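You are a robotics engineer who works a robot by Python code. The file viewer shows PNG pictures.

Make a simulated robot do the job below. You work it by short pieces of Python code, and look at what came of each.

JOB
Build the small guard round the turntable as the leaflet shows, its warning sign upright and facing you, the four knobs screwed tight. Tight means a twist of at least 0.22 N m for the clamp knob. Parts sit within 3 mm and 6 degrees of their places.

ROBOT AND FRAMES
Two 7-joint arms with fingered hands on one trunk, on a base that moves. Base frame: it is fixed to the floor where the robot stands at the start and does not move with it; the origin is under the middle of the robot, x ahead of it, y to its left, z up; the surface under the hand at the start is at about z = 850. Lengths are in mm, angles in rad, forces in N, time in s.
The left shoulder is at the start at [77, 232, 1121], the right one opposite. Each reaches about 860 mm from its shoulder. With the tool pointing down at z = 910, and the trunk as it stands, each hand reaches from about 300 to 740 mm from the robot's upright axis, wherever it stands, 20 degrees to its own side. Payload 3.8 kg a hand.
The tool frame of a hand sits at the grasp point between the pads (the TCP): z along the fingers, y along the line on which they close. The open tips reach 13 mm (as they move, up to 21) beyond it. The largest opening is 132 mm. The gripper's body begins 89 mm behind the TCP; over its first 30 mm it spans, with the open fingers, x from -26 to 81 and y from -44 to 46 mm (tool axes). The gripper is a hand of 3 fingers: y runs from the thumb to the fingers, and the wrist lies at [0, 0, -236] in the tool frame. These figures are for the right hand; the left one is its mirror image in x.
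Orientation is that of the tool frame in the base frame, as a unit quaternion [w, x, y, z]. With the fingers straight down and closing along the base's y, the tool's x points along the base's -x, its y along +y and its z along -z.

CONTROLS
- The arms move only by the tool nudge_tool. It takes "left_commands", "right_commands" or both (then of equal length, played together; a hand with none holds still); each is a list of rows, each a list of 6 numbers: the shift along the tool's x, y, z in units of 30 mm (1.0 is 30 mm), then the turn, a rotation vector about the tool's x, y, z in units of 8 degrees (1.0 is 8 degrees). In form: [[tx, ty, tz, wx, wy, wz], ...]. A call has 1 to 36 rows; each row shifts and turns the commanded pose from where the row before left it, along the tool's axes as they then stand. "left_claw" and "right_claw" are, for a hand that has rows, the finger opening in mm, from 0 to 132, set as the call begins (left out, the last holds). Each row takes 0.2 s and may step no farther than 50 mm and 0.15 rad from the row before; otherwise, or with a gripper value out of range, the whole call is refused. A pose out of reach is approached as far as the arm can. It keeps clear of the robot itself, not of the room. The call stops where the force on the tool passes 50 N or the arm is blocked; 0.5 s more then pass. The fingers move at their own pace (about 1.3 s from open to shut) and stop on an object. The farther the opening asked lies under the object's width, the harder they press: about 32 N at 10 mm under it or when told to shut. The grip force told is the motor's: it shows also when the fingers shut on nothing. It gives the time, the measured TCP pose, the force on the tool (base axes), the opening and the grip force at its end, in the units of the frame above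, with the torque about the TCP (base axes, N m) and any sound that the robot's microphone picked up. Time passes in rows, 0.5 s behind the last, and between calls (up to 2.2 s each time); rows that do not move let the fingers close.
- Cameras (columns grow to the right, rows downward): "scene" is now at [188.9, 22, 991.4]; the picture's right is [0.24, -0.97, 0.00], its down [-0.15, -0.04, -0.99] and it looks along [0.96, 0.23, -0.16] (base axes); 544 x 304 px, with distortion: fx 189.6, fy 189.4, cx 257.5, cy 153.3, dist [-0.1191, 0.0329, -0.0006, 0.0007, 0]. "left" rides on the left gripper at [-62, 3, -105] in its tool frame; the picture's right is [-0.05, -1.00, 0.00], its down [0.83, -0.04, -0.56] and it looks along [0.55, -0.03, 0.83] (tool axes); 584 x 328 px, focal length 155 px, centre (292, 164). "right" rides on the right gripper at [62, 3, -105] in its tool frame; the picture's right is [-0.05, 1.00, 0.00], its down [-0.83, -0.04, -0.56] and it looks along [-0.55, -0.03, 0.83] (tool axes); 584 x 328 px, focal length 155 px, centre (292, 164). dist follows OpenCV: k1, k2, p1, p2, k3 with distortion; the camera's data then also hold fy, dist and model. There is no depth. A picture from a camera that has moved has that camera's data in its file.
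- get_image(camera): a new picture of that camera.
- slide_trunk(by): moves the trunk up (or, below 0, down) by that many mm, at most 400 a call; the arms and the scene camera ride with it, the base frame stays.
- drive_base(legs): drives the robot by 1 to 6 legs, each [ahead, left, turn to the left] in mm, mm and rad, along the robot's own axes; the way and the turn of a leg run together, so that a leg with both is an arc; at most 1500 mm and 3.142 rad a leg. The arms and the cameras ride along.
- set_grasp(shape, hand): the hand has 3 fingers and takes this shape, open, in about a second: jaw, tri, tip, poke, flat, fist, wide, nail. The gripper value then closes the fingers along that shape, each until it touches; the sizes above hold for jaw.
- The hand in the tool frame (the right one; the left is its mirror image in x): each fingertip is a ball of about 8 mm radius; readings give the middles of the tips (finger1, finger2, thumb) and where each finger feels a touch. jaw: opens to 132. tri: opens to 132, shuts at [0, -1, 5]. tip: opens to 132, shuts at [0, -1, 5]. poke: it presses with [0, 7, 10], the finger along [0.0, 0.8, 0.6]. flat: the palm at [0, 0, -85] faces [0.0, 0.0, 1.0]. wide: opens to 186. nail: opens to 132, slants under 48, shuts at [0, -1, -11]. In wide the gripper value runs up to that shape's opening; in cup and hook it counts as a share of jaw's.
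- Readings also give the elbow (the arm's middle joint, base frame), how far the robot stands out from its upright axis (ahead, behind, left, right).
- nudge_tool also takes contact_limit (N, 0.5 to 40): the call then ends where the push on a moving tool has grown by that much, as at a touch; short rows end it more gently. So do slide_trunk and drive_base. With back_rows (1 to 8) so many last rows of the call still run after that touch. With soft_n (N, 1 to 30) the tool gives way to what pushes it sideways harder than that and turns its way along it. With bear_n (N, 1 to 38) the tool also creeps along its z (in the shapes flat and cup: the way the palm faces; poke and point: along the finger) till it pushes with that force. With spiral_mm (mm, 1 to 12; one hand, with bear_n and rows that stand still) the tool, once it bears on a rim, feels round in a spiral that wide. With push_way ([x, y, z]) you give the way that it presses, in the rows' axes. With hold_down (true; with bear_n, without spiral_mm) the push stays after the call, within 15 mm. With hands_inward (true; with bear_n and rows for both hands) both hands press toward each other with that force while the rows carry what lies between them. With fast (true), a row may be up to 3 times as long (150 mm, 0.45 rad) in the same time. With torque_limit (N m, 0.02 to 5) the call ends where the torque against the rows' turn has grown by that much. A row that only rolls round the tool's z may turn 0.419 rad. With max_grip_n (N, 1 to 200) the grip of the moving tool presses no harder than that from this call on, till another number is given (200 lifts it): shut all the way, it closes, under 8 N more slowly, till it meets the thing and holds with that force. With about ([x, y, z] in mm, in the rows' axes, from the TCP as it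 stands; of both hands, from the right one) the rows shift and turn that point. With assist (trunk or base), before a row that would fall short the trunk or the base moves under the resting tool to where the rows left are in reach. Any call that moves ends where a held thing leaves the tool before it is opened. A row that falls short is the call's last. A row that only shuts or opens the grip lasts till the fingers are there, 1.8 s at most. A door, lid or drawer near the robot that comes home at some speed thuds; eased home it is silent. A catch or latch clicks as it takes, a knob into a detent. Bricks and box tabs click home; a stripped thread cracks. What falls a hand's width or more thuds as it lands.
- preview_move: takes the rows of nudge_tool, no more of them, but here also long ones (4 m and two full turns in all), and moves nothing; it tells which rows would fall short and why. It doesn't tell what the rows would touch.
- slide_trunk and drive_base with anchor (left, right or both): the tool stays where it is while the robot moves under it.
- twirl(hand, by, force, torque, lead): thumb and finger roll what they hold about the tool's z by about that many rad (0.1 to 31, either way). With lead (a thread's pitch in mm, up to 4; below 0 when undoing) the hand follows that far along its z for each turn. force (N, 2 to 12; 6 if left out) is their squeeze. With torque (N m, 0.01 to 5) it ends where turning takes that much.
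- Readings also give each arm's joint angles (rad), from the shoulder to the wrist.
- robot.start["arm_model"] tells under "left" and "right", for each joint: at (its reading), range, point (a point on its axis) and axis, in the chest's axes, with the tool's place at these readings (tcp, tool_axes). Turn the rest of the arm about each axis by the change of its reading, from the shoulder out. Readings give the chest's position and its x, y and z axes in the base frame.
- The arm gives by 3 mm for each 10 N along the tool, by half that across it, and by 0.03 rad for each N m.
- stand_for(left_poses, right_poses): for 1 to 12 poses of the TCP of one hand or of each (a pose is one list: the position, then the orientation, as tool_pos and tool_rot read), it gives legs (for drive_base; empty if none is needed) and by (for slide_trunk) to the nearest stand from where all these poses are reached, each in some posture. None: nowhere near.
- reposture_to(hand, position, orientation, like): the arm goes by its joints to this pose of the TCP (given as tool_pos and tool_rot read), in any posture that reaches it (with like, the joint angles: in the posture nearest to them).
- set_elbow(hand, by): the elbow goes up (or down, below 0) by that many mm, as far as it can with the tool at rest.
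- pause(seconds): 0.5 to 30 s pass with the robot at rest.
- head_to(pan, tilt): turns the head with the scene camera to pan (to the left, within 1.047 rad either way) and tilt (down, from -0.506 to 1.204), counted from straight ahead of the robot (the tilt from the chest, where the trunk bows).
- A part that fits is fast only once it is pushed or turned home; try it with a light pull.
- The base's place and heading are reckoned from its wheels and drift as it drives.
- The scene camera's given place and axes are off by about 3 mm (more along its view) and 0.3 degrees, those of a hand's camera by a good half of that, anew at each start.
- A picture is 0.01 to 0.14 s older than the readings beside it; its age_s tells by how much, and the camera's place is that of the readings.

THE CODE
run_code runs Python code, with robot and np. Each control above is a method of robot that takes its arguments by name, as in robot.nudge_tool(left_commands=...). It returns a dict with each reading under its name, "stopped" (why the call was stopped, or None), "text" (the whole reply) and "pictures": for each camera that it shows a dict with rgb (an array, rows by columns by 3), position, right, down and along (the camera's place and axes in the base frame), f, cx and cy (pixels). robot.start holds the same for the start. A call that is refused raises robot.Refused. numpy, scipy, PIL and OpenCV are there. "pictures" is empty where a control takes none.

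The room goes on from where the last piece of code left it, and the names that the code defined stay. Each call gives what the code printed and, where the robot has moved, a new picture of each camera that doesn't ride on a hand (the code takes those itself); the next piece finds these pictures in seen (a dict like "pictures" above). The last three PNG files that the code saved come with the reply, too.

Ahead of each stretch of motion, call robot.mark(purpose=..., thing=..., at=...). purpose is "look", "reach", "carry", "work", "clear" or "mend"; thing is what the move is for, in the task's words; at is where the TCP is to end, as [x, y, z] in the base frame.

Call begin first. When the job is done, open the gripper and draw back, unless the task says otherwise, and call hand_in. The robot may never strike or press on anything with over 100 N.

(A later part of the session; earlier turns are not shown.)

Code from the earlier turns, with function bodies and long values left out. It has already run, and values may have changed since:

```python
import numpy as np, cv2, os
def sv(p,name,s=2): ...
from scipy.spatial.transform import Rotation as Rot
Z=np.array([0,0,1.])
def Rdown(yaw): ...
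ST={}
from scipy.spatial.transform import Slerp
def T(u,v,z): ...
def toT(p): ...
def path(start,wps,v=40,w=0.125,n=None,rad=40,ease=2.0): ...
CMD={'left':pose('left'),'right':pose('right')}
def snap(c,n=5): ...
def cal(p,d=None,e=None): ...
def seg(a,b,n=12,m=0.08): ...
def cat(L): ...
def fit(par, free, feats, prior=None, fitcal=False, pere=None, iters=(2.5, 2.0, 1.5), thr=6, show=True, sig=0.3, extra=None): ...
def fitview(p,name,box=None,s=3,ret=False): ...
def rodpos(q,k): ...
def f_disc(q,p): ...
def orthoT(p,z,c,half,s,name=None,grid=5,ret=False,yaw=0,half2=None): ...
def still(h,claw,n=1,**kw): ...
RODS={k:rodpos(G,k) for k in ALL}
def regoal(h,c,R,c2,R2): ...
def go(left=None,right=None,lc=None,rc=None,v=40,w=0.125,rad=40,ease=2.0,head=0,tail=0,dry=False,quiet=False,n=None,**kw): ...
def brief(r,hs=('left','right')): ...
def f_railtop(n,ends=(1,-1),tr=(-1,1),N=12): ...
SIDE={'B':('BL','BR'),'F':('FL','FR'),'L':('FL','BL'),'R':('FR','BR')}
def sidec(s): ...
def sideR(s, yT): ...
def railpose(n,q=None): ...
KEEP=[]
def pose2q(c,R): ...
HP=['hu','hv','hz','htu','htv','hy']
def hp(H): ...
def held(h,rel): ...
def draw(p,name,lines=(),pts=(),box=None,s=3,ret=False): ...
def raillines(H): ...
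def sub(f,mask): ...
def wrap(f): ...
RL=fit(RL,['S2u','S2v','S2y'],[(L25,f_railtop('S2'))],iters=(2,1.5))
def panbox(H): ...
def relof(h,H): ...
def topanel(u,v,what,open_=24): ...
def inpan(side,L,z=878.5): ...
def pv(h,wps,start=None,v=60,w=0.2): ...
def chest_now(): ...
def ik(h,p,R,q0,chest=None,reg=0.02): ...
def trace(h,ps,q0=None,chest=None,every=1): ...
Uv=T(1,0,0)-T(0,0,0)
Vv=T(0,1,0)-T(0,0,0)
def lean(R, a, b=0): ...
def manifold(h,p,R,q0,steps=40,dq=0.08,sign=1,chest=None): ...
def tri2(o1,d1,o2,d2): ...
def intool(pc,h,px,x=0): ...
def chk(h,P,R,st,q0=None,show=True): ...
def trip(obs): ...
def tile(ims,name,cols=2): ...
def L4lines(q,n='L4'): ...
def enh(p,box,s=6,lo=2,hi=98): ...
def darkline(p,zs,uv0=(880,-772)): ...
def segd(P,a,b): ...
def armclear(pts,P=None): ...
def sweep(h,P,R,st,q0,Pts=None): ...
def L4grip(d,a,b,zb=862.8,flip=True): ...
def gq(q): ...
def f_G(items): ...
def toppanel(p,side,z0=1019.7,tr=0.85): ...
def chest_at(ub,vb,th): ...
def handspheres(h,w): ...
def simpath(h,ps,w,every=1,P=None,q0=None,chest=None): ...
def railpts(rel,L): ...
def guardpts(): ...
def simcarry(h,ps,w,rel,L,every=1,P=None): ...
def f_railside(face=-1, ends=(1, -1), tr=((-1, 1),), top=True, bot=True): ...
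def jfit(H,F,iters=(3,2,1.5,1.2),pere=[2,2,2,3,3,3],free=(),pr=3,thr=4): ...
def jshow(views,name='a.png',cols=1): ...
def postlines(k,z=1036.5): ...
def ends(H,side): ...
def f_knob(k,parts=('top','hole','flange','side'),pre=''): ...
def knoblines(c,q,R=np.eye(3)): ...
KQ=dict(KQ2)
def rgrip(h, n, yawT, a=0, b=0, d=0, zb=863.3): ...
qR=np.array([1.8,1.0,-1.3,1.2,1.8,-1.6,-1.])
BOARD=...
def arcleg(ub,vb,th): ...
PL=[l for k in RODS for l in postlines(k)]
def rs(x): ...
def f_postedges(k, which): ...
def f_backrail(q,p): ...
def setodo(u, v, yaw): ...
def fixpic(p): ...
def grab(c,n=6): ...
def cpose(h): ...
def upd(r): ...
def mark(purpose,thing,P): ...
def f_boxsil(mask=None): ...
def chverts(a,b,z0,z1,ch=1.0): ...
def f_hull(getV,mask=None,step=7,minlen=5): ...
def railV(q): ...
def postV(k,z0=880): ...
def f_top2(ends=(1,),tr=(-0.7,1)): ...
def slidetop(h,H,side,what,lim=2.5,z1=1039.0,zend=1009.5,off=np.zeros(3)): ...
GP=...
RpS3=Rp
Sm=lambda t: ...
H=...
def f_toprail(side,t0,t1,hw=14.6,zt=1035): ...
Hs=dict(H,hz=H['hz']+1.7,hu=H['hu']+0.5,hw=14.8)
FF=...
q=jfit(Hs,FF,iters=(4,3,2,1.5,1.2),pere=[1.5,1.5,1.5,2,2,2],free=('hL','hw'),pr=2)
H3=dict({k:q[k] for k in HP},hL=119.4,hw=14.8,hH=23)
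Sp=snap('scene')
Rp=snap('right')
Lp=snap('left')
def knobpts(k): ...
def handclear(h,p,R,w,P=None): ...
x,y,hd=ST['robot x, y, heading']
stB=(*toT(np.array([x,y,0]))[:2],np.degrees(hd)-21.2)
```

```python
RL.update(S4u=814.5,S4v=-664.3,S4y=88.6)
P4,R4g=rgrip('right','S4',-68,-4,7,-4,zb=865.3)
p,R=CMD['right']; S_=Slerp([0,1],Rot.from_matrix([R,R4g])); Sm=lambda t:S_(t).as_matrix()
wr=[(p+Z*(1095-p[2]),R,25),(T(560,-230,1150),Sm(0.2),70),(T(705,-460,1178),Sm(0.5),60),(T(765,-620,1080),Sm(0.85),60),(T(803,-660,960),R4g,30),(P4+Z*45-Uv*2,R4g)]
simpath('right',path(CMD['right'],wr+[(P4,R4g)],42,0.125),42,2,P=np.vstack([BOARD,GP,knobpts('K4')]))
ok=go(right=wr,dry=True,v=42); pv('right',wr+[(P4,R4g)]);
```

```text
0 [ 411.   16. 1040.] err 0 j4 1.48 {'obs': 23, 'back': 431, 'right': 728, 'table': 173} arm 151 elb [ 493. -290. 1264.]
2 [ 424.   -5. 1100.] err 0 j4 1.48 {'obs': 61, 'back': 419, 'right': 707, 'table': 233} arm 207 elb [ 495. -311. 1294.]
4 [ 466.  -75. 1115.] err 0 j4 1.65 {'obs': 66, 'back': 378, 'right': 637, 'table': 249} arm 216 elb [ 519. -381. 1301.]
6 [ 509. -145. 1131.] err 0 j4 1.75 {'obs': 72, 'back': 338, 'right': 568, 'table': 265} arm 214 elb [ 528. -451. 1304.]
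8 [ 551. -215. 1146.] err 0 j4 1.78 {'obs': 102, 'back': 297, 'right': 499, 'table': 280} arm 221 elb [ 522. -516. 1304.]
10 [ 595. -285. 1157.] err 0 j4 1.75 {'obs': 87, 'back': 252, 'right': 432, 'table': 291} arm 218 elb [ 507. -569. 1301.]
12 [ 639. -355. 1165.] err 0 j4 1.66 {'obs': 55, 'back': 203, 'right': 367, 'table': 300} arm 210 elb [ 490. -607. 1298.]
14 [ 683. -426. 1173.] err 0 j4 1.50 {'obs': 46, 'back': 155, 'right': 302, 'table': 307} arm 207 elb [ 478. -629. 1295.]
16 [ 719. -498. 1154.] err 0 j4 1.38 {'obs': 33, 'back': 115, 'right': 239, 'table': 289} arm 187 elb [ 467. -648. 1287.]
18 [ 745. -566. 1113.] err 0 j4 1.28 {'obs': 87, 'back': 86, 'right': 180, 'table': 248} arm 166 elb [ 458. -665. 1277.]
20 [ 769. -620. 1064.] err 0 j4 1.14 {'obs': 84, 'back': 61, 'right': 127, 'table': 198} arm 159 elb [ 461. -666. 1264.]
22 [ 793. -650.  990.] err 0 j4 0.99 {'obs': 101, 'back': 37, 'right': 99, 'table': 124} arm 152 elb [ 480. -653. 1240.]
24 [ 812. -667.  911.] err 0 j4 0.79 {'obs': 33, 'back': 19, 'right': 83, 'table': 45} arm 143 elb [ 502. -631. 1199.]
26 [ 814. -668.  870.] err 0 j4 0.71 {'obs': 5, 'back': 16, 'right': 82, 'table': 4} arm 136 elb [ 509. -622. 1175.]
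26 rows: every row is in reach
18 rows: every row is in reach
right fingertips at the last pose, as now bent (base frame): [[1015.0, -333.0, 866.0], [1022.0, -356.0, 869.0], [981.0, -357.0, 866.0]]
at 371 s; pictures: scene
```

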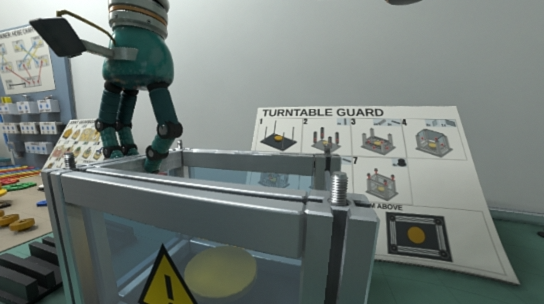

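```python
mark("reach","short top rail (right)",P4)
r=go(right=wr,rc=42,v=42,head=2,ease=3)
Rp=snap('right'); Sp=snap('scene'); sv(Rp,'a.png')
q4=fit(dict(RL,rz=873.7,rw=14.9),['S4u','S4v','S4y','rz'],[(Rp,f_railtop('S4'))],prior={'rz':2},iters=(6,4,3,2,1.5),thr=4); fitview(Rp,'b.png',(200,0,400,260),4)
```

```text
right at [ 813.4 -667.2  915.9]  (goal-at [-1.  -0.5 -1.3], rot [-0.06  0.16 -0.16])
  t=377.7 right F=[-0.4 -0.5  0.5] M=[-0.04 -0.    0.  ] w=40.8 g=0.1 q=[1.37, 1.5, -1.51, 0.78, 1.85, -1.3, 0.11] elb=[ 498. -633. 1199.]
S4u=816.61(0.09) S4v=-663.81(0.12) S4y=88.98(0.15) rz=871.51(0.30)
med|res|px [(36, 0.21)]
at 378 s; pictures: scene, a.png, b.png
```

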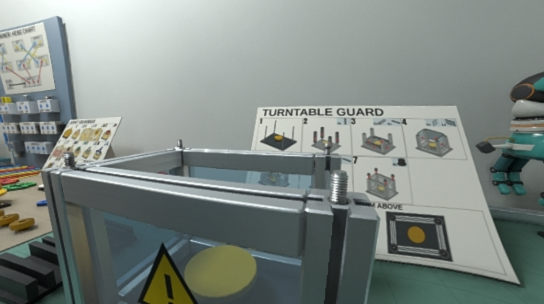

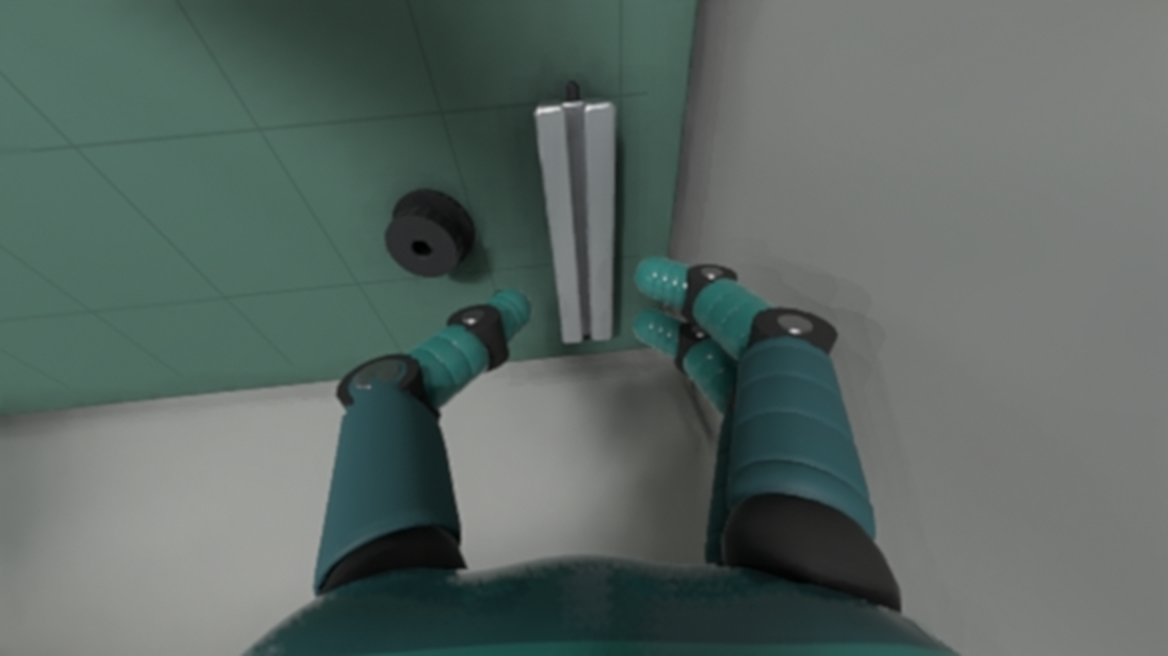

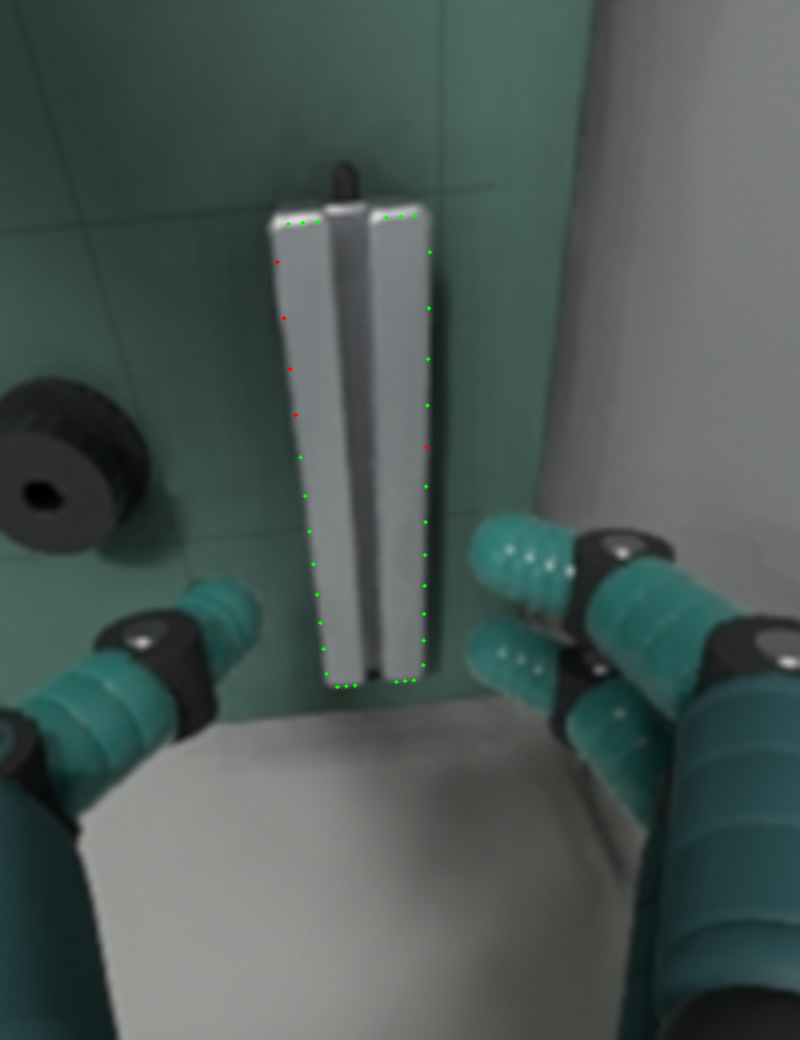

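```python
q4=fit(dict(q4,rz=874.0),['S4u','S4v','S4y'],[(Rp,f_railtop('S4',ends=(-1,)))],iters=(3,2,1.5),thr=4)
qk=fit(dict(KQ,kz=874.5),['K4u','K4v'],[(Rp,f_knob('K4',('top','topn','hole')))],iters=(4,3,2,1.5),thr=2)
RL.update({k:q4[k] for k in ('S4u','S4v','S4y')})
P4,R4g=rgrip('right','S4',-68,-4,7,-2,zb=865.3)
mark("reach","short top rail (right)",P4)
r=go(right=[(P4+Z*22,R4g,5),(P4,R4g)],v=6,ease=1.5,contact_limit=4)
if not r['stopped']:
    r=still('right',14)
    Rp=snap('right'); sv(Rp,'a.png')
    c,Rr=railpose('S4'); H4=fit(dict(pose2q(c-Z*0.5,Rr),hL=119.6,hw=14.9,hH=23),['hu','hv','hy'],[(Rp,f_top2((-1,),(-1,1)))],iters=(4,3,2,1.5),thr=4); fitview(Rp,'b.png',(230,0,360,230),4)
```

```text
S4u=816.43(0.07) S4v=-661.22(0.21) S4y=89.08(0.12)
med|res|px [(30, 0.07)]
K4u=741.88(0.08) K4v=-651.48(0.09)
med|res|px [(34, 0.11)]
 right at [ 815.9 -664.5  869.2]  (goal-at [0.5 1.8 0.4], rot [-0.04  0.22  0.17])
  t=380.1 right F=[ 0.3 -0.1 -0.3] M=[ 0.02  0.   -0.01] w=40.8 g=0.0 q=[1.28, 1.43, -1.49, 0.73, 1.87, -1.23, 0.11] elb=[ 511. -623. 1176.]
  t=381.2 right F=[-0.1 -0.3  0.9] M=[-0.03  0.03  0.  ] w=26.2 g=32.0 q=[1.28, 1.43, -1.49, 0.73, 1.87, -1.22, 0.11] elb=[ 511. -624. 1176.]
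    > left_mean force: [-0.18, -0.07, 0.08]
    > right_mean force: [0.0, -0.06, 0.22]
    > right_touch: [[11.6, 15.9, 5.3], [-11.9, 16.1, 5.8], [-0.4, -14.9, 4.3]]
   tips [[11.8, 21.3, 4.7], [-12.4, 19.7, 5.4], [-0.6, -18.9, 3.0]]
hu=816.41(0.06) hv=-665.36(0.20) hy=89.02(0.09)
med|res|px [(40, 0.2)]
at 381 s; pictures: scene, a.png, b.png
```

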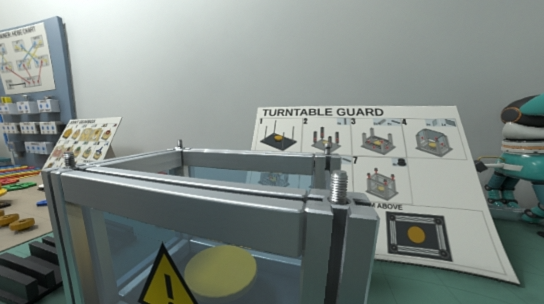

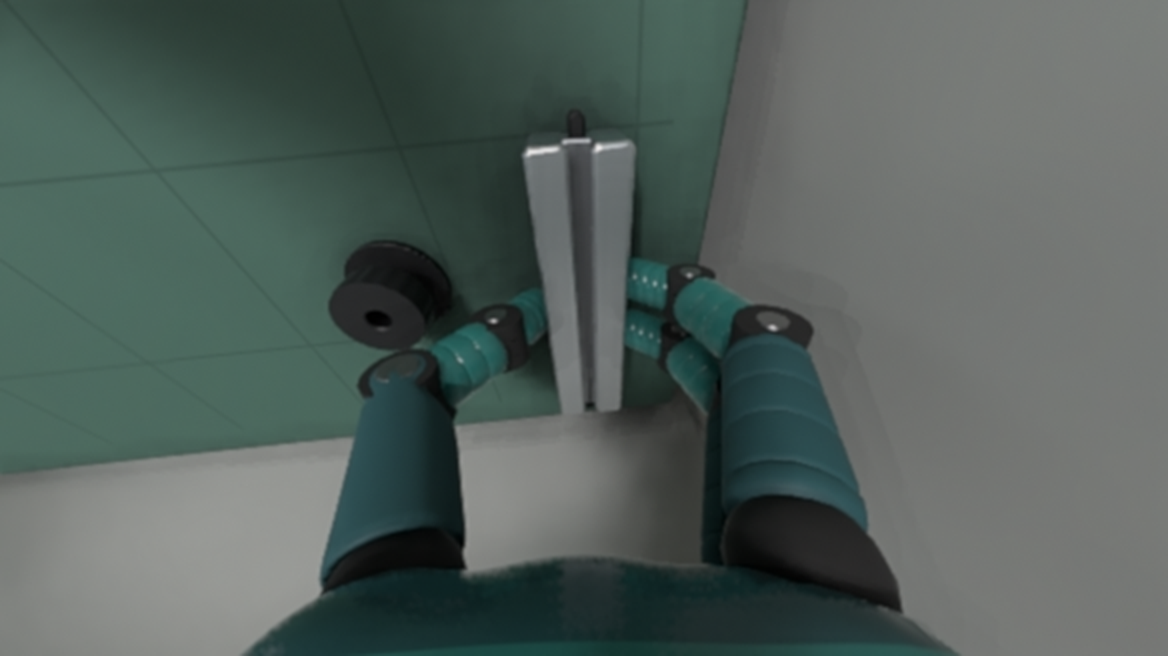

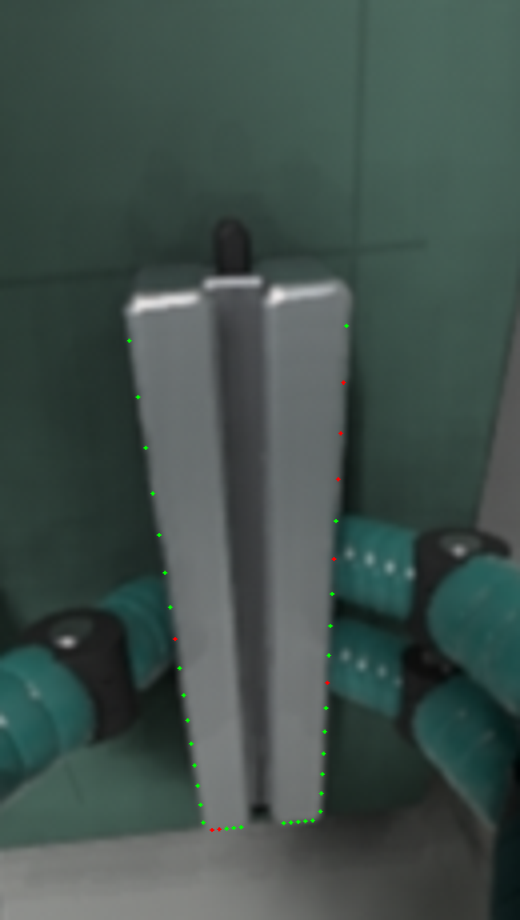

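```python
H4=fit(dict(H4,hz=852.5,hv=-663.5),['hu','hv','hy','hz'],[(Rp,f_top2((-1,1),(-1,1)))],iters=(3,2,1.5),thr=4)
rel4=relof('right',H4)
c,Rh=hp(H4); g=regoal('right',c,Rh,sidec('R')+Z*1044.5,sideR('R',180)); print(toT(g[0]),toT(g[1][:,0]))
p,R=CMD['right']; S_=Slerp([0,1],Rot.from_matrix([R,g[1]])); Sm=lambda t:S_(t).as_matrix()
wr=[(p+Z*70-Uv*3,R,30),(T(770,-620,1090),Sm(0.15),60),(T(725,-520,1185),Sm(0.4),50),(T(640,-380,1180),Sm(0.65),60),(T(500,-245,1125),Sm(0.95),60),(g[0]+Z*40,g[1],22),g]
simcarry('right',path(CMD['right'],wr,40,0.125),30,rel4,119,2)
simpath('right',path(CMD['right'],wr,40,0.125),30,3)
go(right=wr,dry=True,v=40,ease=4); pv('right',wr+[(g[0]-Z*35,g[1])]);
```

```text
hu=816.43(0.05) hv=-663.56(0.07) hy=88.89(0.08) hz=852.22(0.14)
med|res|px [(50, 0.13)]
[ 415.25669355 -203.71917774 1061.46649917] [-0.99250451 -0.0090918  -0.12186934]
0 [ 816. -664.  879.] err 0 hand {'obs': 157, 'back': 18, 'right': 85, 'table': 13} handG 458 arm 135 part: leaf 223 guard 483 back 51 right 53
2 [ 810. -661.  947.] err 0 hand {'obs': 141, 'back': 24, 'right': 89, 'table': 82} handG 451 arm 150 part: leaf 199 guard 476 back 57 right 56
4 [ 790. -640. 1021.] err 0 hand {'obs': 96, 'back': 44, 'right': 109, 'table': 155} handG 426 arm 154 part: leaf 145 guard 445 back 71 right 76
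6 [ 768. -611. 1090.] err 0 hand {'obs': 92, 'back': 66, 'right': 137, 'table': 224} handG 407 arm 170 part: leaf 93 guard 408 back 85 right 105
8 [ 744. -561. 1146.] err 0 hand {'obs': 85, 'back': 92, 'right': 186, 'table': 280} handG 381 arm 191 part: leaf 38 guard 363 back 97 right 156
10 [ 713. -500. 1182.] err 0 hand {'obs': 55, 'back': 127, 'right': 238, 'table': 316} handG 349 arm 214 part: leaf 50 guard 312 back 118 right 222
12 [ 672. -433. 1182.] err 0 hand {'obs': 57, 'back': 172, 'right': 298, 'table': 316} handG 284 arm 219 part: leaf 50 guard 242 back 152 right 296
14 [ 627. -370. 1173.] err 0 hand {'obs': 74, 'back': 223, 'right': 355, 'table': 308} handG 211 arm 226 part: leaf 46 guard 175 back 193 right 368
16 [ 573. -315. 1154.] err 0 hand {'obs': 109, 'back': 284, 'right': 404, 'table': 288} handG 139 arm 235 part: leaf 71 guard 119 back 244 right 432
18 [ 518. -264. 1132.] err 0 hand {'obs': 149, 'back': 340, 'right': 452, 'table': 267} handG 79 arm 237 part: leaf 107 guard 78 back 299 right 496
20 [ 454. -223. 1112.] err 0 hand {'obs': 196, 'back': 403, 'right': 493, 'table': 247} handG 55 arm 225 part: leaf 152 guard 46 back 364 right 543
22 [ 415. -204. 1071.] err 0 hand {'obs': 210, 'back': 441, 'right': 511, 'table': 206} handG 42 arm 208 part: leaf 166 guard 18 back 403 right 563
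23 [ 415. -204. 1061.] err 0 hand {'obs': 205, 'back': 441, 'right': 511, 'table': 196} handG 34 arm 203 part: leaf 161 guard 9 back 403 right 563
0 [ 816. -664.  879.] err 0 j4 0.73 {'obs': 157, 'back': 18, 'right': 85, 'table': 13} arm 135 elb [ 508. -623. 1179.]
3 [ 800. -651.  984.] err 0 j4 0.95 {'obs': 115, 'back': 34, 'right': 98, 'table': 119} arm 153 elb [ 484. -649. 1233.]
6 [ 768. -611. 1090.] err 0 j4 1.16 {'obs': 92, 'back': 66, 'right': 137, 'table': 224} arm 170 elb [ 462. -664. 1268.]
9 [ 730. -533. 1169.] err 0 j4 1.32 {'obs': 66, 'back': 107, 'right': 211, 'table': 303} arm 205 elb [ 462. -655. 1287.]
12 [ 672. -433. 1182.] err 0 j4 1.60 {'obs': 57, 'back': 172, 'right': 298, 'table': 316} arm 219 elb [ 470. -641. 1294.]
15 [ 600. -342. 1164.] err 0 j4 1.87 {'obs': 90, 'back': 253, 'right': 380, 'table': 299} arm 230 elb [ 486. -615. 1298.]
18 [ 518. -264. 1132.] err 0 j4 2.08 {'obs': 149, 'back': 340, 'right': 452, 'table': 267} arm 237 elb [ 509. -567. 1300.]
21 [ 421. -207. 1099.] err 0 j4 2.25 {'obs': 218, 'back': 435, 'right': 508, 'table': 233} arm 220 elb [ 525. -491. 1307.]
23 [ 415. -204. 1061.] err 0 j4 2.31 {'obs': 205, 'back': 441, 'right': 511, 'table': 196} arm 203 elb [ 532. -482. 1291.]
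26 rows: every row is in reach
16 rows: every row is in reach
right fingertips at the last pose, as now bent (base frame): [[446.0, -33.0, 1020.0], [469.0, -25.0, 1023.0], [472.0, -67.0, 1021.0]]
at 381 s; pictures: scene
```

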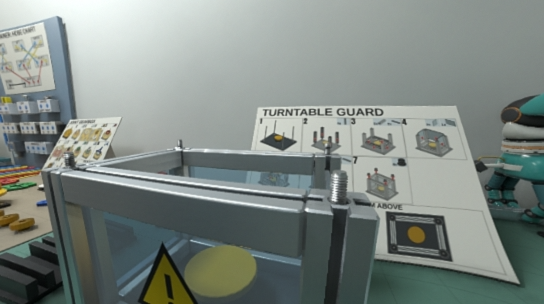

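```python
mark("carry","short top rail (right)",g[0]-Z*32)
r=go(right=wr,v=40,ease=4)
Sp=snap('scene'); Rp=snap('right'); Lp=snap('left')
H=dict(pose2q(*held('right',rel4)),hL=119.4,hw=14.9,hH=23); print(H)
draw(cal(Sp),'a.png',raillines(H),box=(250,90,420,240),s=6); draw(cal(Rp),'b.png',raillines(H)+PL,box=(200,0,400,260),s=4)
```

```text
right at [ 414.9 -201.6 1060.2]  (goal-at [ 0.3 -2.1  1.3], rot [-0.04 -0.09 -0.04])
  t=386.8 right F=[-0.4  0.8 -0.3] M=[-0.02  0.03  0.02] w=25.9 g=32.0 q=[1.97, 1.11, -1.23, 2.31, 1.84, -1.54, 0.58] elb=[ 530. -481. 1297.]
    > right_touch: [[11.5, 15.9, 4.7], [-11.5, 16.3, 4.4], [0.1, -13.5, 4.3]]
{'hu': np.float64(413.988460239007), 'hv': np.float64(-201.22733514848122), 'hz': np.float64(1043.526751488786), 'htu': np.float64(0.055497924651152386), 'htv': np.float64(0.19271226761964488), 'hy': np.float64(-179.48455090530442), 'hL': 119.4, 'hw': 14.9, 'hH': 23}
at 387 s; pictures: scene, a.png, b.png
```

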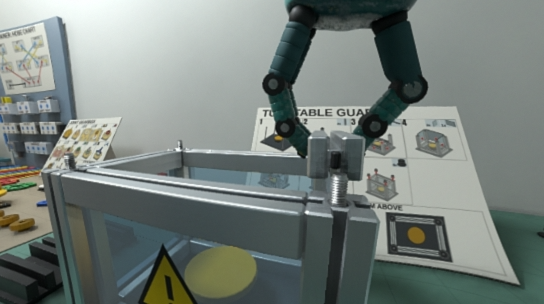

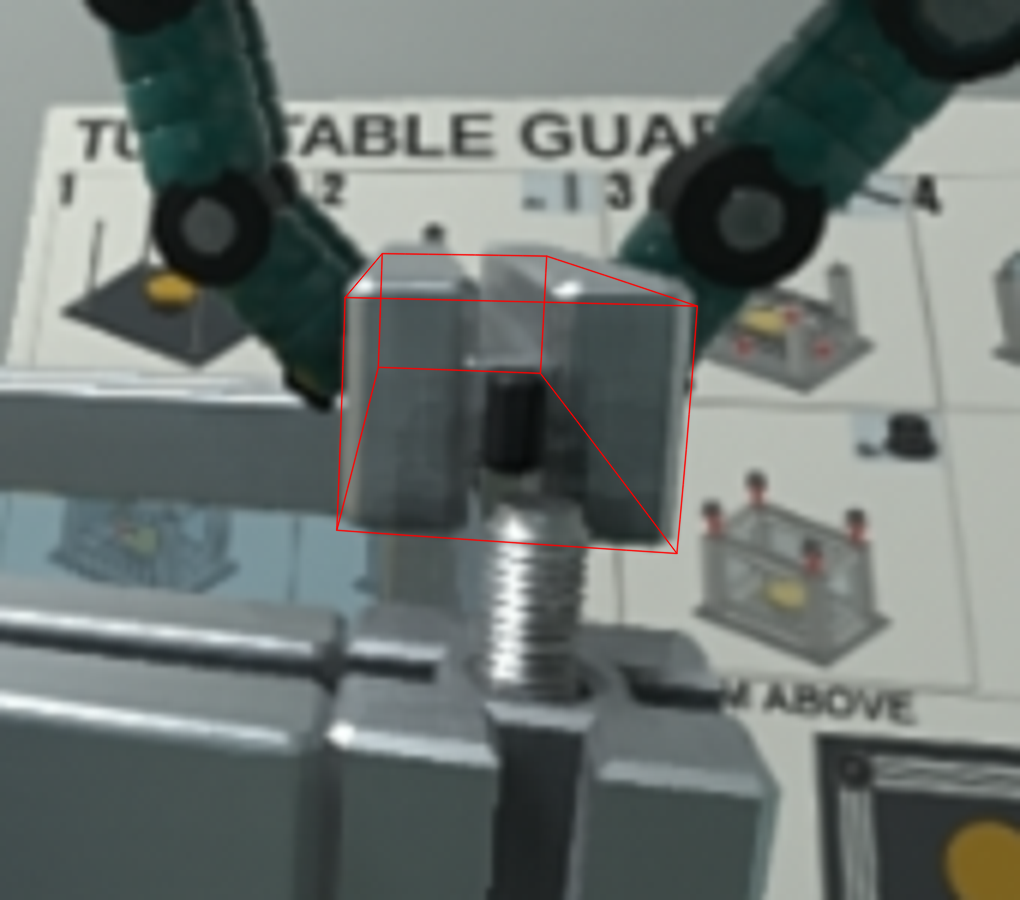

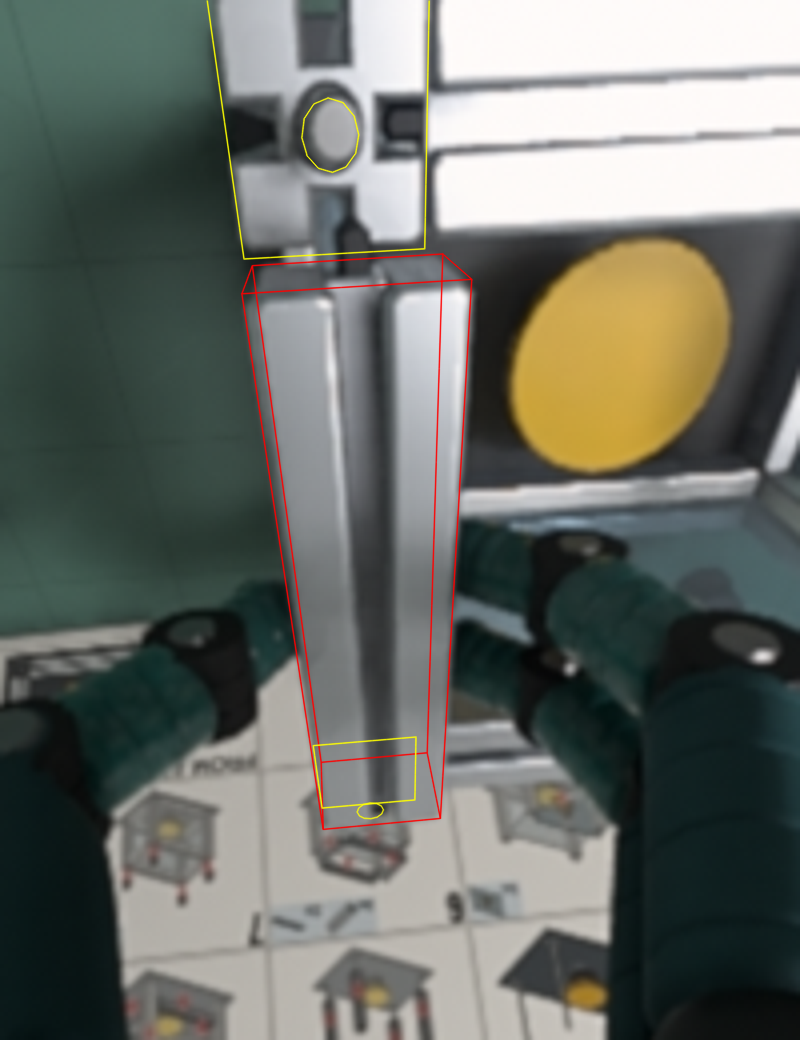

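```python
Hs=dict(H,hz=H['hz']+0.2,hw=14.8)
FF=[(Sp,f_hull(postV('FR'),lambda uv,X:(X[:,2]>985)&(uv[:,0]>350)&(uv[:,1]>192),4)),(Sp,f_hull(postV('FL'),lambda uv,X:(X[:,2]>935)&(X[:,2]<1032)&(uv[:,0]<70),10)),
    (Sp,f_hull(railV,lambda uv,X:~((uv[:,0]>325)&(uv[:,0]<352)&(uv[:,1]>165))&~((uv[:,0]>325)&(uv[:,0]<333)&(uv[:,1]<140)),3)),
    (Rp,f_top2((1,-1),(-1,1))),(Rp,sub(f_G([('FR','top',0,0)]),lambda uv:uv[:,1]>4)),(Rp,f_disc)]
q=jfit(Hs,FF,iters=(3,2,1.5,1.2),pere=[1.5,1.5,1.5,2,2,2],free=('hL','hw'),pr=2)
fitview(Sp,'a.png',(250,90,420,240),6); fitview(Rp,'b.png',(200,0,400,260),4); ends(q,'R')
```

```text
hu=415.57(0.19) hv=-201.65(0.09) hz=1043.62(0.18) htu=-0.00(0.10) htv=0.91(0.27) hy=-179.48(0.08) hL=119.13(0.28) hw=14.87(0.07)
med|res|px [(16, 0.12), (9, 0.11), (100, 0.07), (47, 0.2), (16, 0.56), (19, 0.19)]
 e scene [ 0.19  0.69  0.42  1.58 -0.57  1.14]
 e right [ 0.28  1.19  0.34 -0.84  4.34  1.43]
FR: du 1.7 dv 1.6 gap 1.7 zu 1043.6 | BR: du 0.8 dv 2.0 gap -0.8 zu 1043.6
at 387 s; pictures: a.png, b.png
```

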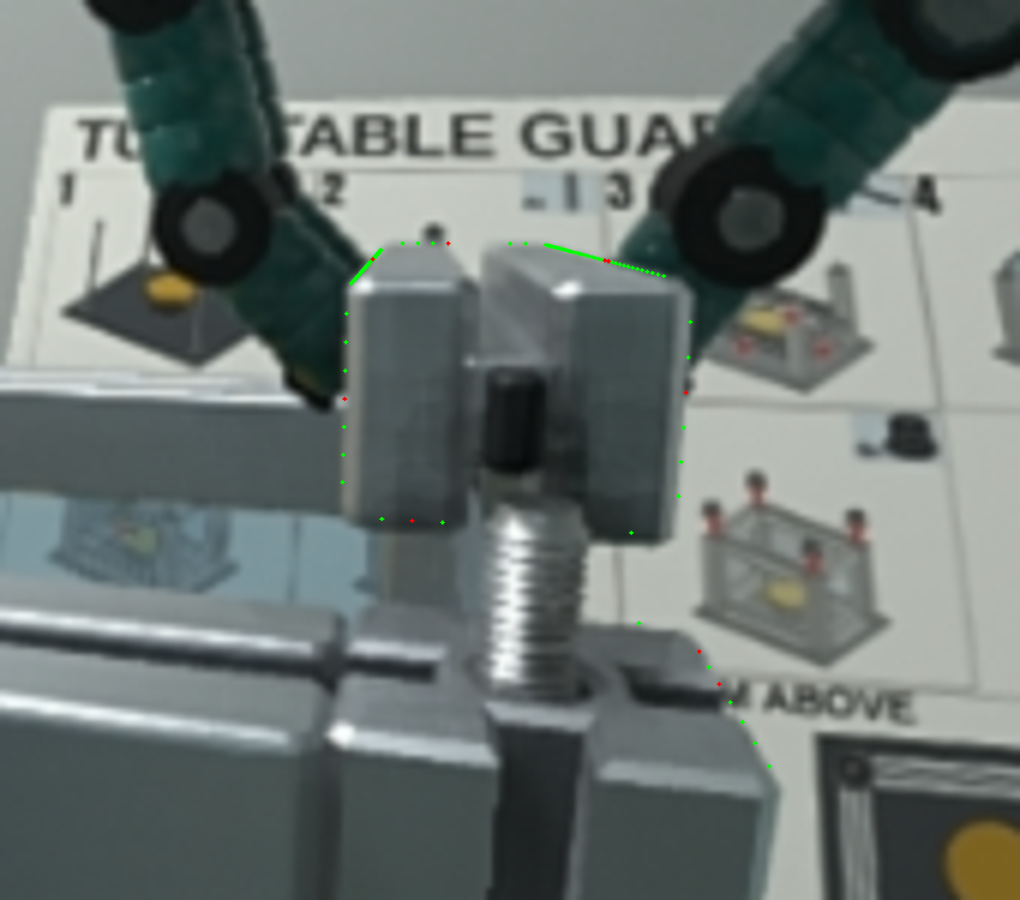

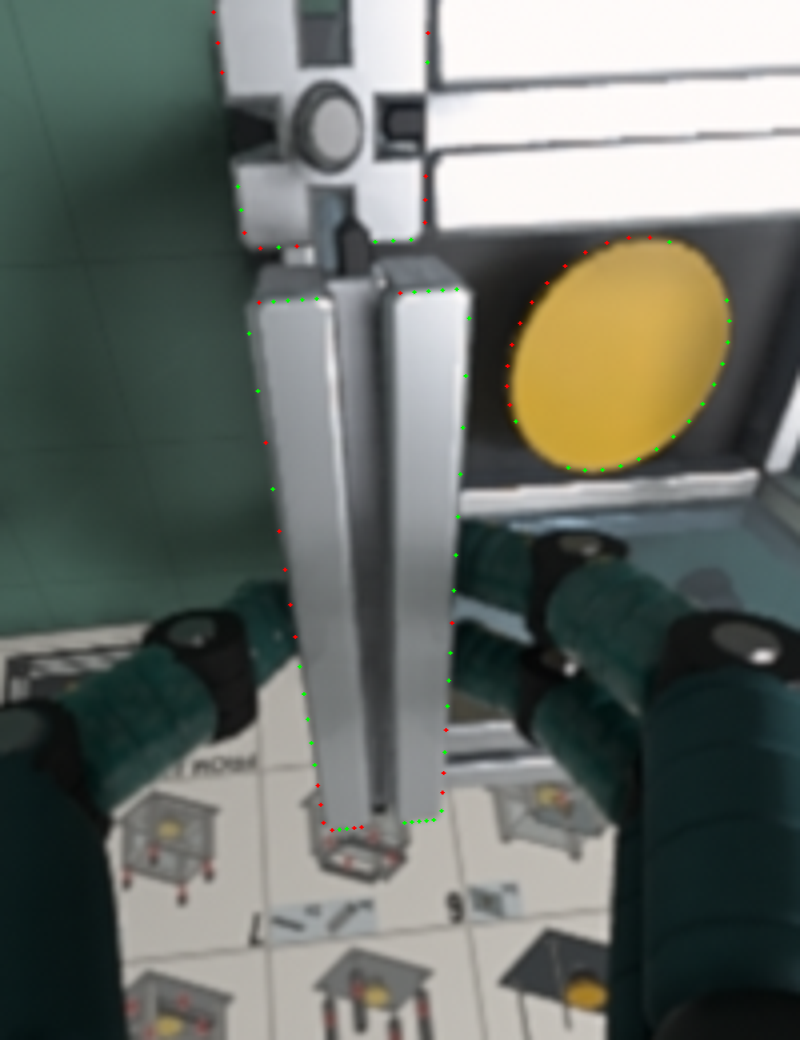

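```python
H4=dict({k:q[k] for k in HP},hL=119.4,hw=14.8,hH=23); H4.update(hu=415.3,htv=0.7); rel4=relof('right',H4)
r,g2=slidetop('right',H4,'R','short top rail (right)',z1=1040)
Sp=snap('scene'); Rp=snap('right'); Lp=snap('left')
draw(cal(Sp),'a.png',[],box=(20,100,420,260),s=4); draw(cal(Rp),'b.png',[],box=(200,0,400,260),s=4)
```

```text
right at [ 414.1 -203.1 1029.3]  (goal-at [-0.1 -0.3 -3.2], rot [-0.06  0.19 -0.19])
  t=390.4 right F=[-0.   0.4  0.9] M=[-0.01 -0.04 -0.05] w=26.7 g=32.0 q=[1.93, 1.11, -1.29, 2.36, 1.75, -1.48, 0.62] elb=[ 534. -485. 1284.]
    > right_touch: [[11.7, 15.1, 4.0], [-11.8, 15.9, 3.9], [0.1, -15.4, 3.6]]
    > stopped in row 15 (right hand): the force on the tool changed by as much as was asked; the commanded pose now lies on the row's line, as far along as the tool got
underside z ~ 1012.7
at 390 s; pictures: scene, a.png, b.png
```

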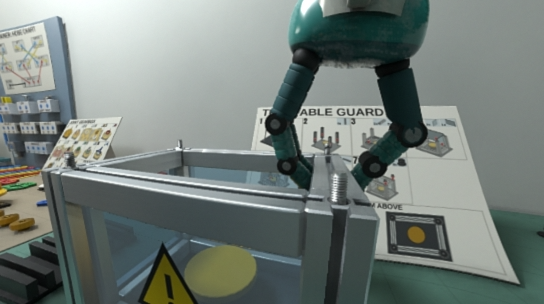

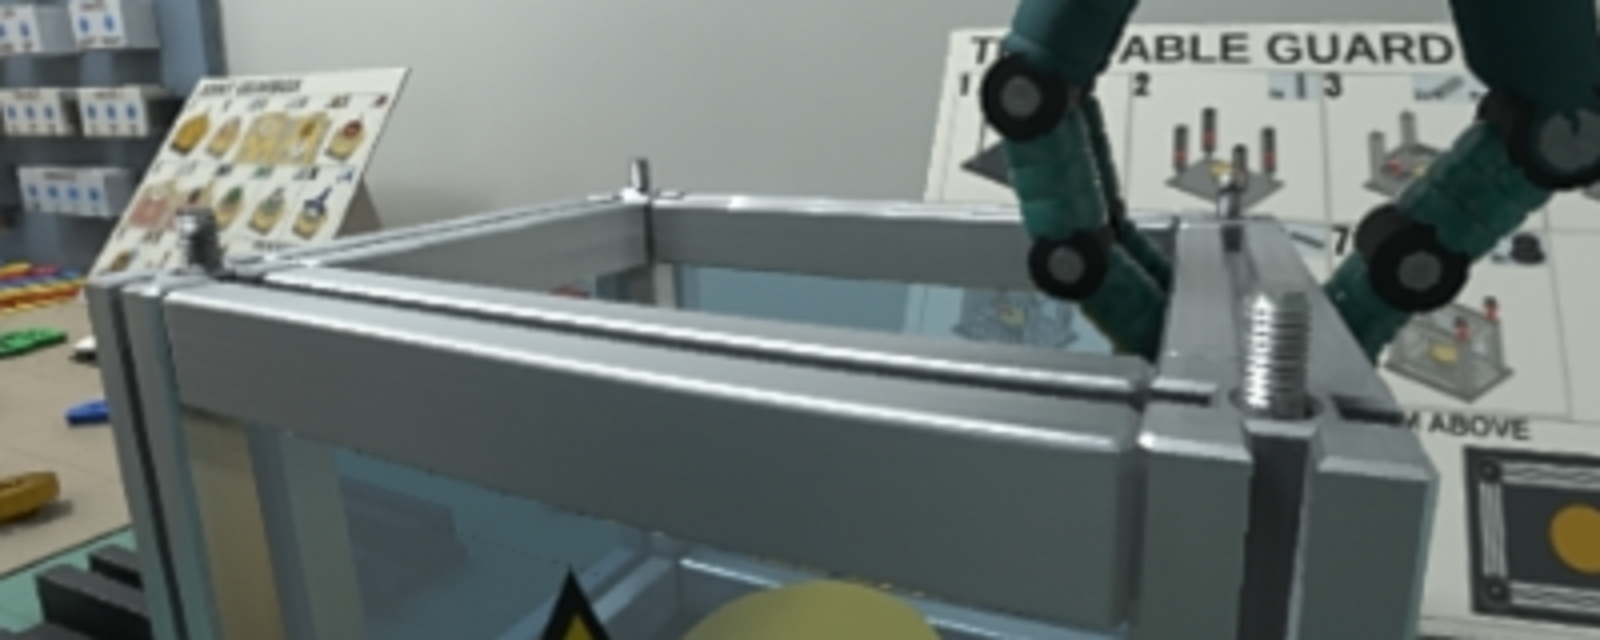

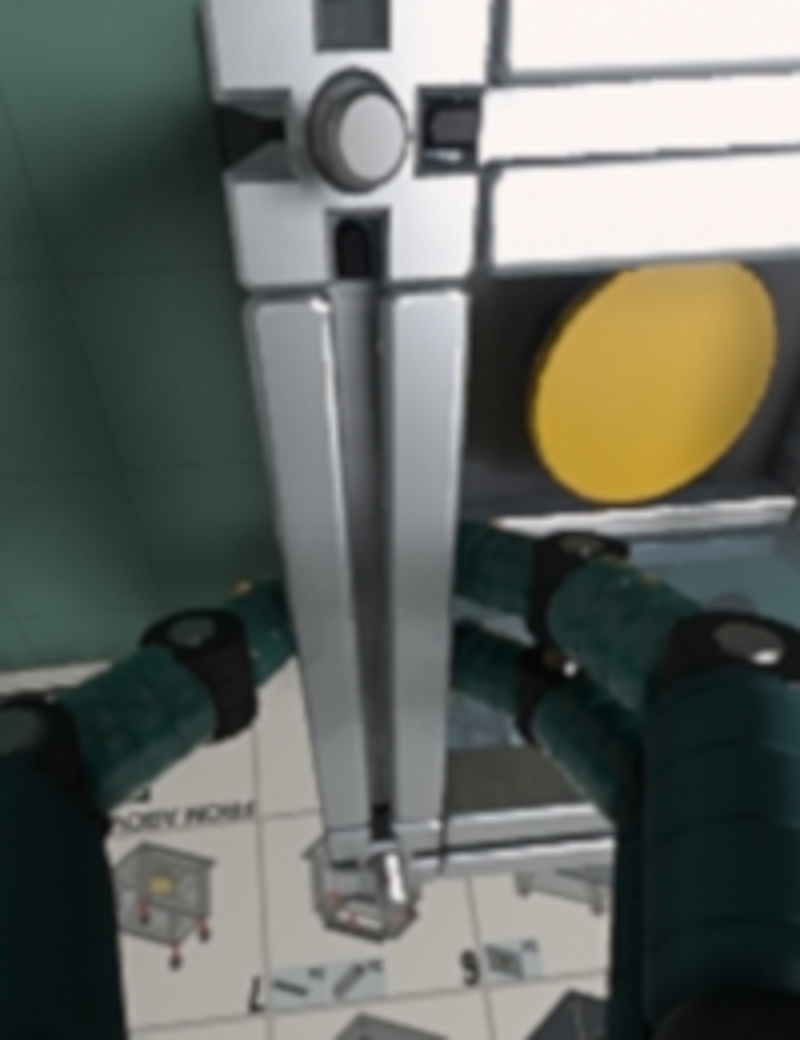

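```python
KQ.update(K4u=741.0,K4v=-652.7)
GP=np.vstack([GP]+[np.array([RODS[SIDE[s][0]]*t+RODS[SIDE[s][1]]*(1-t)+Z*1035+Vv*a for t in np.linspace(0,1,20) for a in (-15,15)]) for s in 'LR'])
Pk4=T(KQ['K4u'],KQ['K4v'],872.5); Pk2=T(KQ['K2u'],KQ['K2v'],872.5)
mark("clear","short top rail (right)",CMD['right'][0])
r=upd(robot.set_grasp(shape='tri',hand='right')); brief(r,('right',)); print(r['right_fingertips'])
mark("reach","knob",Pk2)
r=upd(robot.set_grasp(shape='tri',hand='left')); brief(r,('left',)); print(r['left_fingertips'])
for h in ('left','right'): CMD[h]=(cpose(h)[0],CMD[h][1])
p,R=CMD['right']; Rk4=Rdown(70); S_=Slerp([0,1],Rot.from_matrix([R,Rk4])); Sm=lambda t:S_(t).as_matrix()
wr=[(p+Z*(1095-p[2]),R,25),(T(570,-310,1150),Sm(0.3),70),(T(690,-470,1176),Sm(0.6),60),(T(745,-610,1080),Sm(0.9),60),(T(742,-650,980),Rk4,30),(Pk4+Z*42,Rk4)]
simpath('right',path(CMD['right'],wr+[(Pk4,Rk4)],42,0.125),46,2,P=np.vstack([BOARD,GP]))
p,R=CMD['left']; Rk2=Rdown(66)
wl=[(T(540,130,1085),Rk2,70),(T(578,35,985),Rk2,30),(Pk2+Z*42,Rk2)]
simpath('left',path(CMD['left'],wl+[(Pk2,Rk2)],42,0.125),46,1,P=np.vstack([BOARD,GP]))
go(left=wl,right=wr,dry=True,v=42)
```

```text
t=391.3 right F=[0.3 0.1 0.3] M=[-0.01 -0.01 -0.04] w=131.2 g=0.0 q=[1.93, 1.11, -1.29, 2.36, 1.75, -1.48, 0.62] elb=[ 534. -485. 1284.]
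[[12.7, 68.9, 6.9], [-12.0, 68.0, 7.2], [0.2, -70.4, 5.6]]
  t=392.2 left F=[-0.5  0.9  0.5] M=[ 0.02 -0.02 -0.01] w=131.2 g=0.0 q=[1.71, 1.43, -1.06, 1.66, -1.31, 1.84, -1.26] elb=[  17.  265. 1259.]
[[-12.2, 73.4, 5.1], [12.3, 72.9, 6.5], [0.5, -73.9, 5.2]]
0 [ 414. -203. 1040.] err 0 j4 2.34 {'obs': 7, 'back': 443, 'right': 507, 'table': 173} arm 143 elb [ 533. -482. 1288.]
2 [ 434. -217. 1102.] err 0 j4 2.25 {'obs': 54, 'back': 422, 'right': 493, 'table': 236} arm 209 elb [ 521. -511. 1309.]
4 [ 500. -262. 1125.] err 0 j4 2.13 {'obs': 68, 'back': 354, 'right': 449, 'table': 259} arm 231 elb [ 507. -572. 1300.]
6 [ 564. -312. 1147.] err 0 j4 1.95 {'obs': 122, 'back': 289, 'right': 400, 'table': 281} arm 229 elb [ 491. -609. 1293.]
8 [ 618. -375. 1160.] err 0 j4 1.77 {'obs': 81, 'back': 233, 'right': 340, 'table': 295} arm 213 elb [ 475. -637. 1289.]
10 [ 668. -442. 1170.] err 0 j4 1.55 {'obs': 49, 'back': 183, 'right': 276, 'table': 305} arm 206 elb [ 466. -650. 1286.]
12 [ 706. -512. 1147.] err 0 j4 1.38 {'obs': 26, 'back': 140, 'right': 209, 'table': 283} arm 186 elb [ 458. -663. 1279.]
14 [ 732. -577. 1102.] err 0 j4 1.24 {'obs': 63, 'back': 108, 'right': 141, 'table': 237} arm 171 elb [ 452. -674. 1269.]
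16 [ 744. -627. 1037.] err 0 j4 1.17 {'obs': 110, 'back': 92, 'right': 88, 'table': 172} arm 162 elb [ 449. -682. 1257.]
18 [ 742. -651.  956.] err 0 j4 1.18 {'obs': 142, 'back': 92, 'right': 63, 'table': 92} arm 156 elb [ 449. -687. 1242.]
20 [ 741. -653.  883.] err 0 j4 1.17 {'obs': 156, 'back': 93, 'right': 61, 'table': 18} arm 150 elb [ 460. -681. 1219.]
21 [ 741. -653.  872.] err 0 j4 1.16 {'obs': 156, 'back': 93, 'right': 61, 'table': 8} arm 150 elb [ 463. -680. 1215.]
0 [ 314.  243. 1108.] err 0 j4 1.64 {'obs': 175, 'back': 489, 'right': 958, 'table': 244} arm 295 elb [  29.  263. 1258.]
1 [ 340.  230. 1106.] err 0 j4 1.60 {'obs': 163, 'back': 464, 'right': 945, 'table': 241} arm 284 elb [  55.  259. 1257.]
2 [ 375.  213. 1102.] err 0 j4 1.52 {'obs': 147, 'back': 431, 'right': 929, 'table': 237} arm 272 elb [  91.  250. 1255.]
3 [ 410.  195. 1098.] err 0 j4 1.42 {'obs': 132, 'back': 399, 'right': 914, 'table': 234} arm 259 elb [ 125.  236. 1255.]
4 [ 445.  177. 1095.] err 0 j4 1.31 {'obs': 116, 'back': 367, 'right': 898, 'table': 230} arm 245 elb [ 159.  218. 1254.]
5 [ 480.  160. 1091.] err 0 j4 1.16 {'obs': 101, 'back': 336, 'right': 883, 'table': 227} arm 229 elb [ 193.  194. 1254.]
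6 [ 513.  140. 1083.] err 0 j4 1.02 {'obs': 90, 'back': 309, 'right': 867, 'table': 219} arm 213 elb [ 223.  167. 1252.]
7 [ 538.  117. 1068.] err 0 j4 0.91 {'obs': 79, 'back': 286, 'right': 846, 'table': 203} arm 193 elb [ 245.  142. 1245.]
8 [ 555.   91. 1044.] err 0 j4 0.86 {'obs': 67, 'back': 268, 'right': 820, 'table': 179} arm 167 elb [ 262.  123. 1234.]
9 [ 566.   65. 1017.] err 0 j4 0.85 {'obs': 48, 'back': 258, 'right': 794, 'table': 152} arm 139 elb [ 272.  109. 1220.]
10 [575.  40. 987.] err 0 j4 0.84 {'obs': 32, 'back': 249, 'right': 770, 'table': 123} arm 113 elb [ 281.   95. 1204.]
11 [574.  26. 951.] err 0 j4 0.88 {'obs': 22, 'back': 249, 'right': 755, 'table': 86} arm 84 elb [ 283.   94. 1185.]
12 [572.  19. 912.] err 0 j4 0.90 {'obs': 13, 'back': 252, 'right': 748, 'table': 47} arm 54 elb [ 282.   94. 1165.]
13 [571.  17. 882.] err 0 j4 0.89 {'obs': 14, 'back': 253, 'right': 746, 'table': 18} arm 38 elb [ 283.   91. 1149.]
14 [571.  17. 872.] err 0 j4 0.88 {'obs': 14, 'back': 253, 'right': 746, 'table': 8} arm 31 elb [ 283.   90. 1143.]
21 rows: every row is in reach
at 392 s; pictures: scene
```

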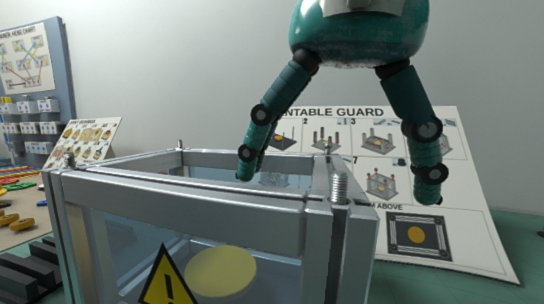

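```python
p,R=CMD['right']; S_=Slerp([0,1],Rot.from_matrix([R,Rk4])); Sm=lambda t:S_(t).as_matrix()
wr=[(p+Z*(1095-p[2]),R,25),(T(570,-305,1150),Sm(0.3),70),(T(700,-470,1182),Sm(0.6),60),(T(762,-605,1095),Sm(0.9),60),(T(750,-648,980),Rk4,30),(Pk4+Z*40,Rk4)]
if go(right=wr,dry=True,v=42,ease=3):
    mark("reach","knob (back right)",Pk4)
    r=go(right=wr,rc=46,v=42,ease=3); print(r['right_fingertips'])
    Rp=snap('right'); sv(Rp,'a.png')
    qk=fit(dict(KQ,kz=874.3),['K4u','K4v'],[(Rp,f_knob('K4',('top','topn','hole')))],iters=(5,4,3,2,1.5),thr=2)
    qk2=fit(qk,['K4u','K4v','kz'],[(Rp,f_knob('K4',('top','topn','hole')))],iters=(1.5,1.2),thr=2); fitview(Rp,'b.png',(240,70,340,170),8)
```

```text
23 rows: every row is in reach
 right at [ 740.3 -654.   912.6]  (goal-at [ 0.7  1.3 -0.1], rot [-0.05  0.07 -0.11])
  t=397.2 right F=[-0.1  0.3 -0.9] M=[ 0.01  0.01 -0.01] w=46.1 g=0.1 q=[1.18, 1.72, -1.36, 1.16, 1.95, -1.27, -2.22] elb=[ 451. -688. 1226.]
[[12.4, 29.2, 4.7], [-12.1, 31.1, 4.9], [-0.2, -32.0, 4.1]]
K4u=739.90(0.09) K4v=-654.06(0.10)
med|res|px [(29, 0.09)]
K4u=739.90(0.28) K4v=-654.06(0.28) kz=874.28(0.81)
med|res|px [(29, 0.08)]
at 397 s; pictures: scene, a.png, b.png
```

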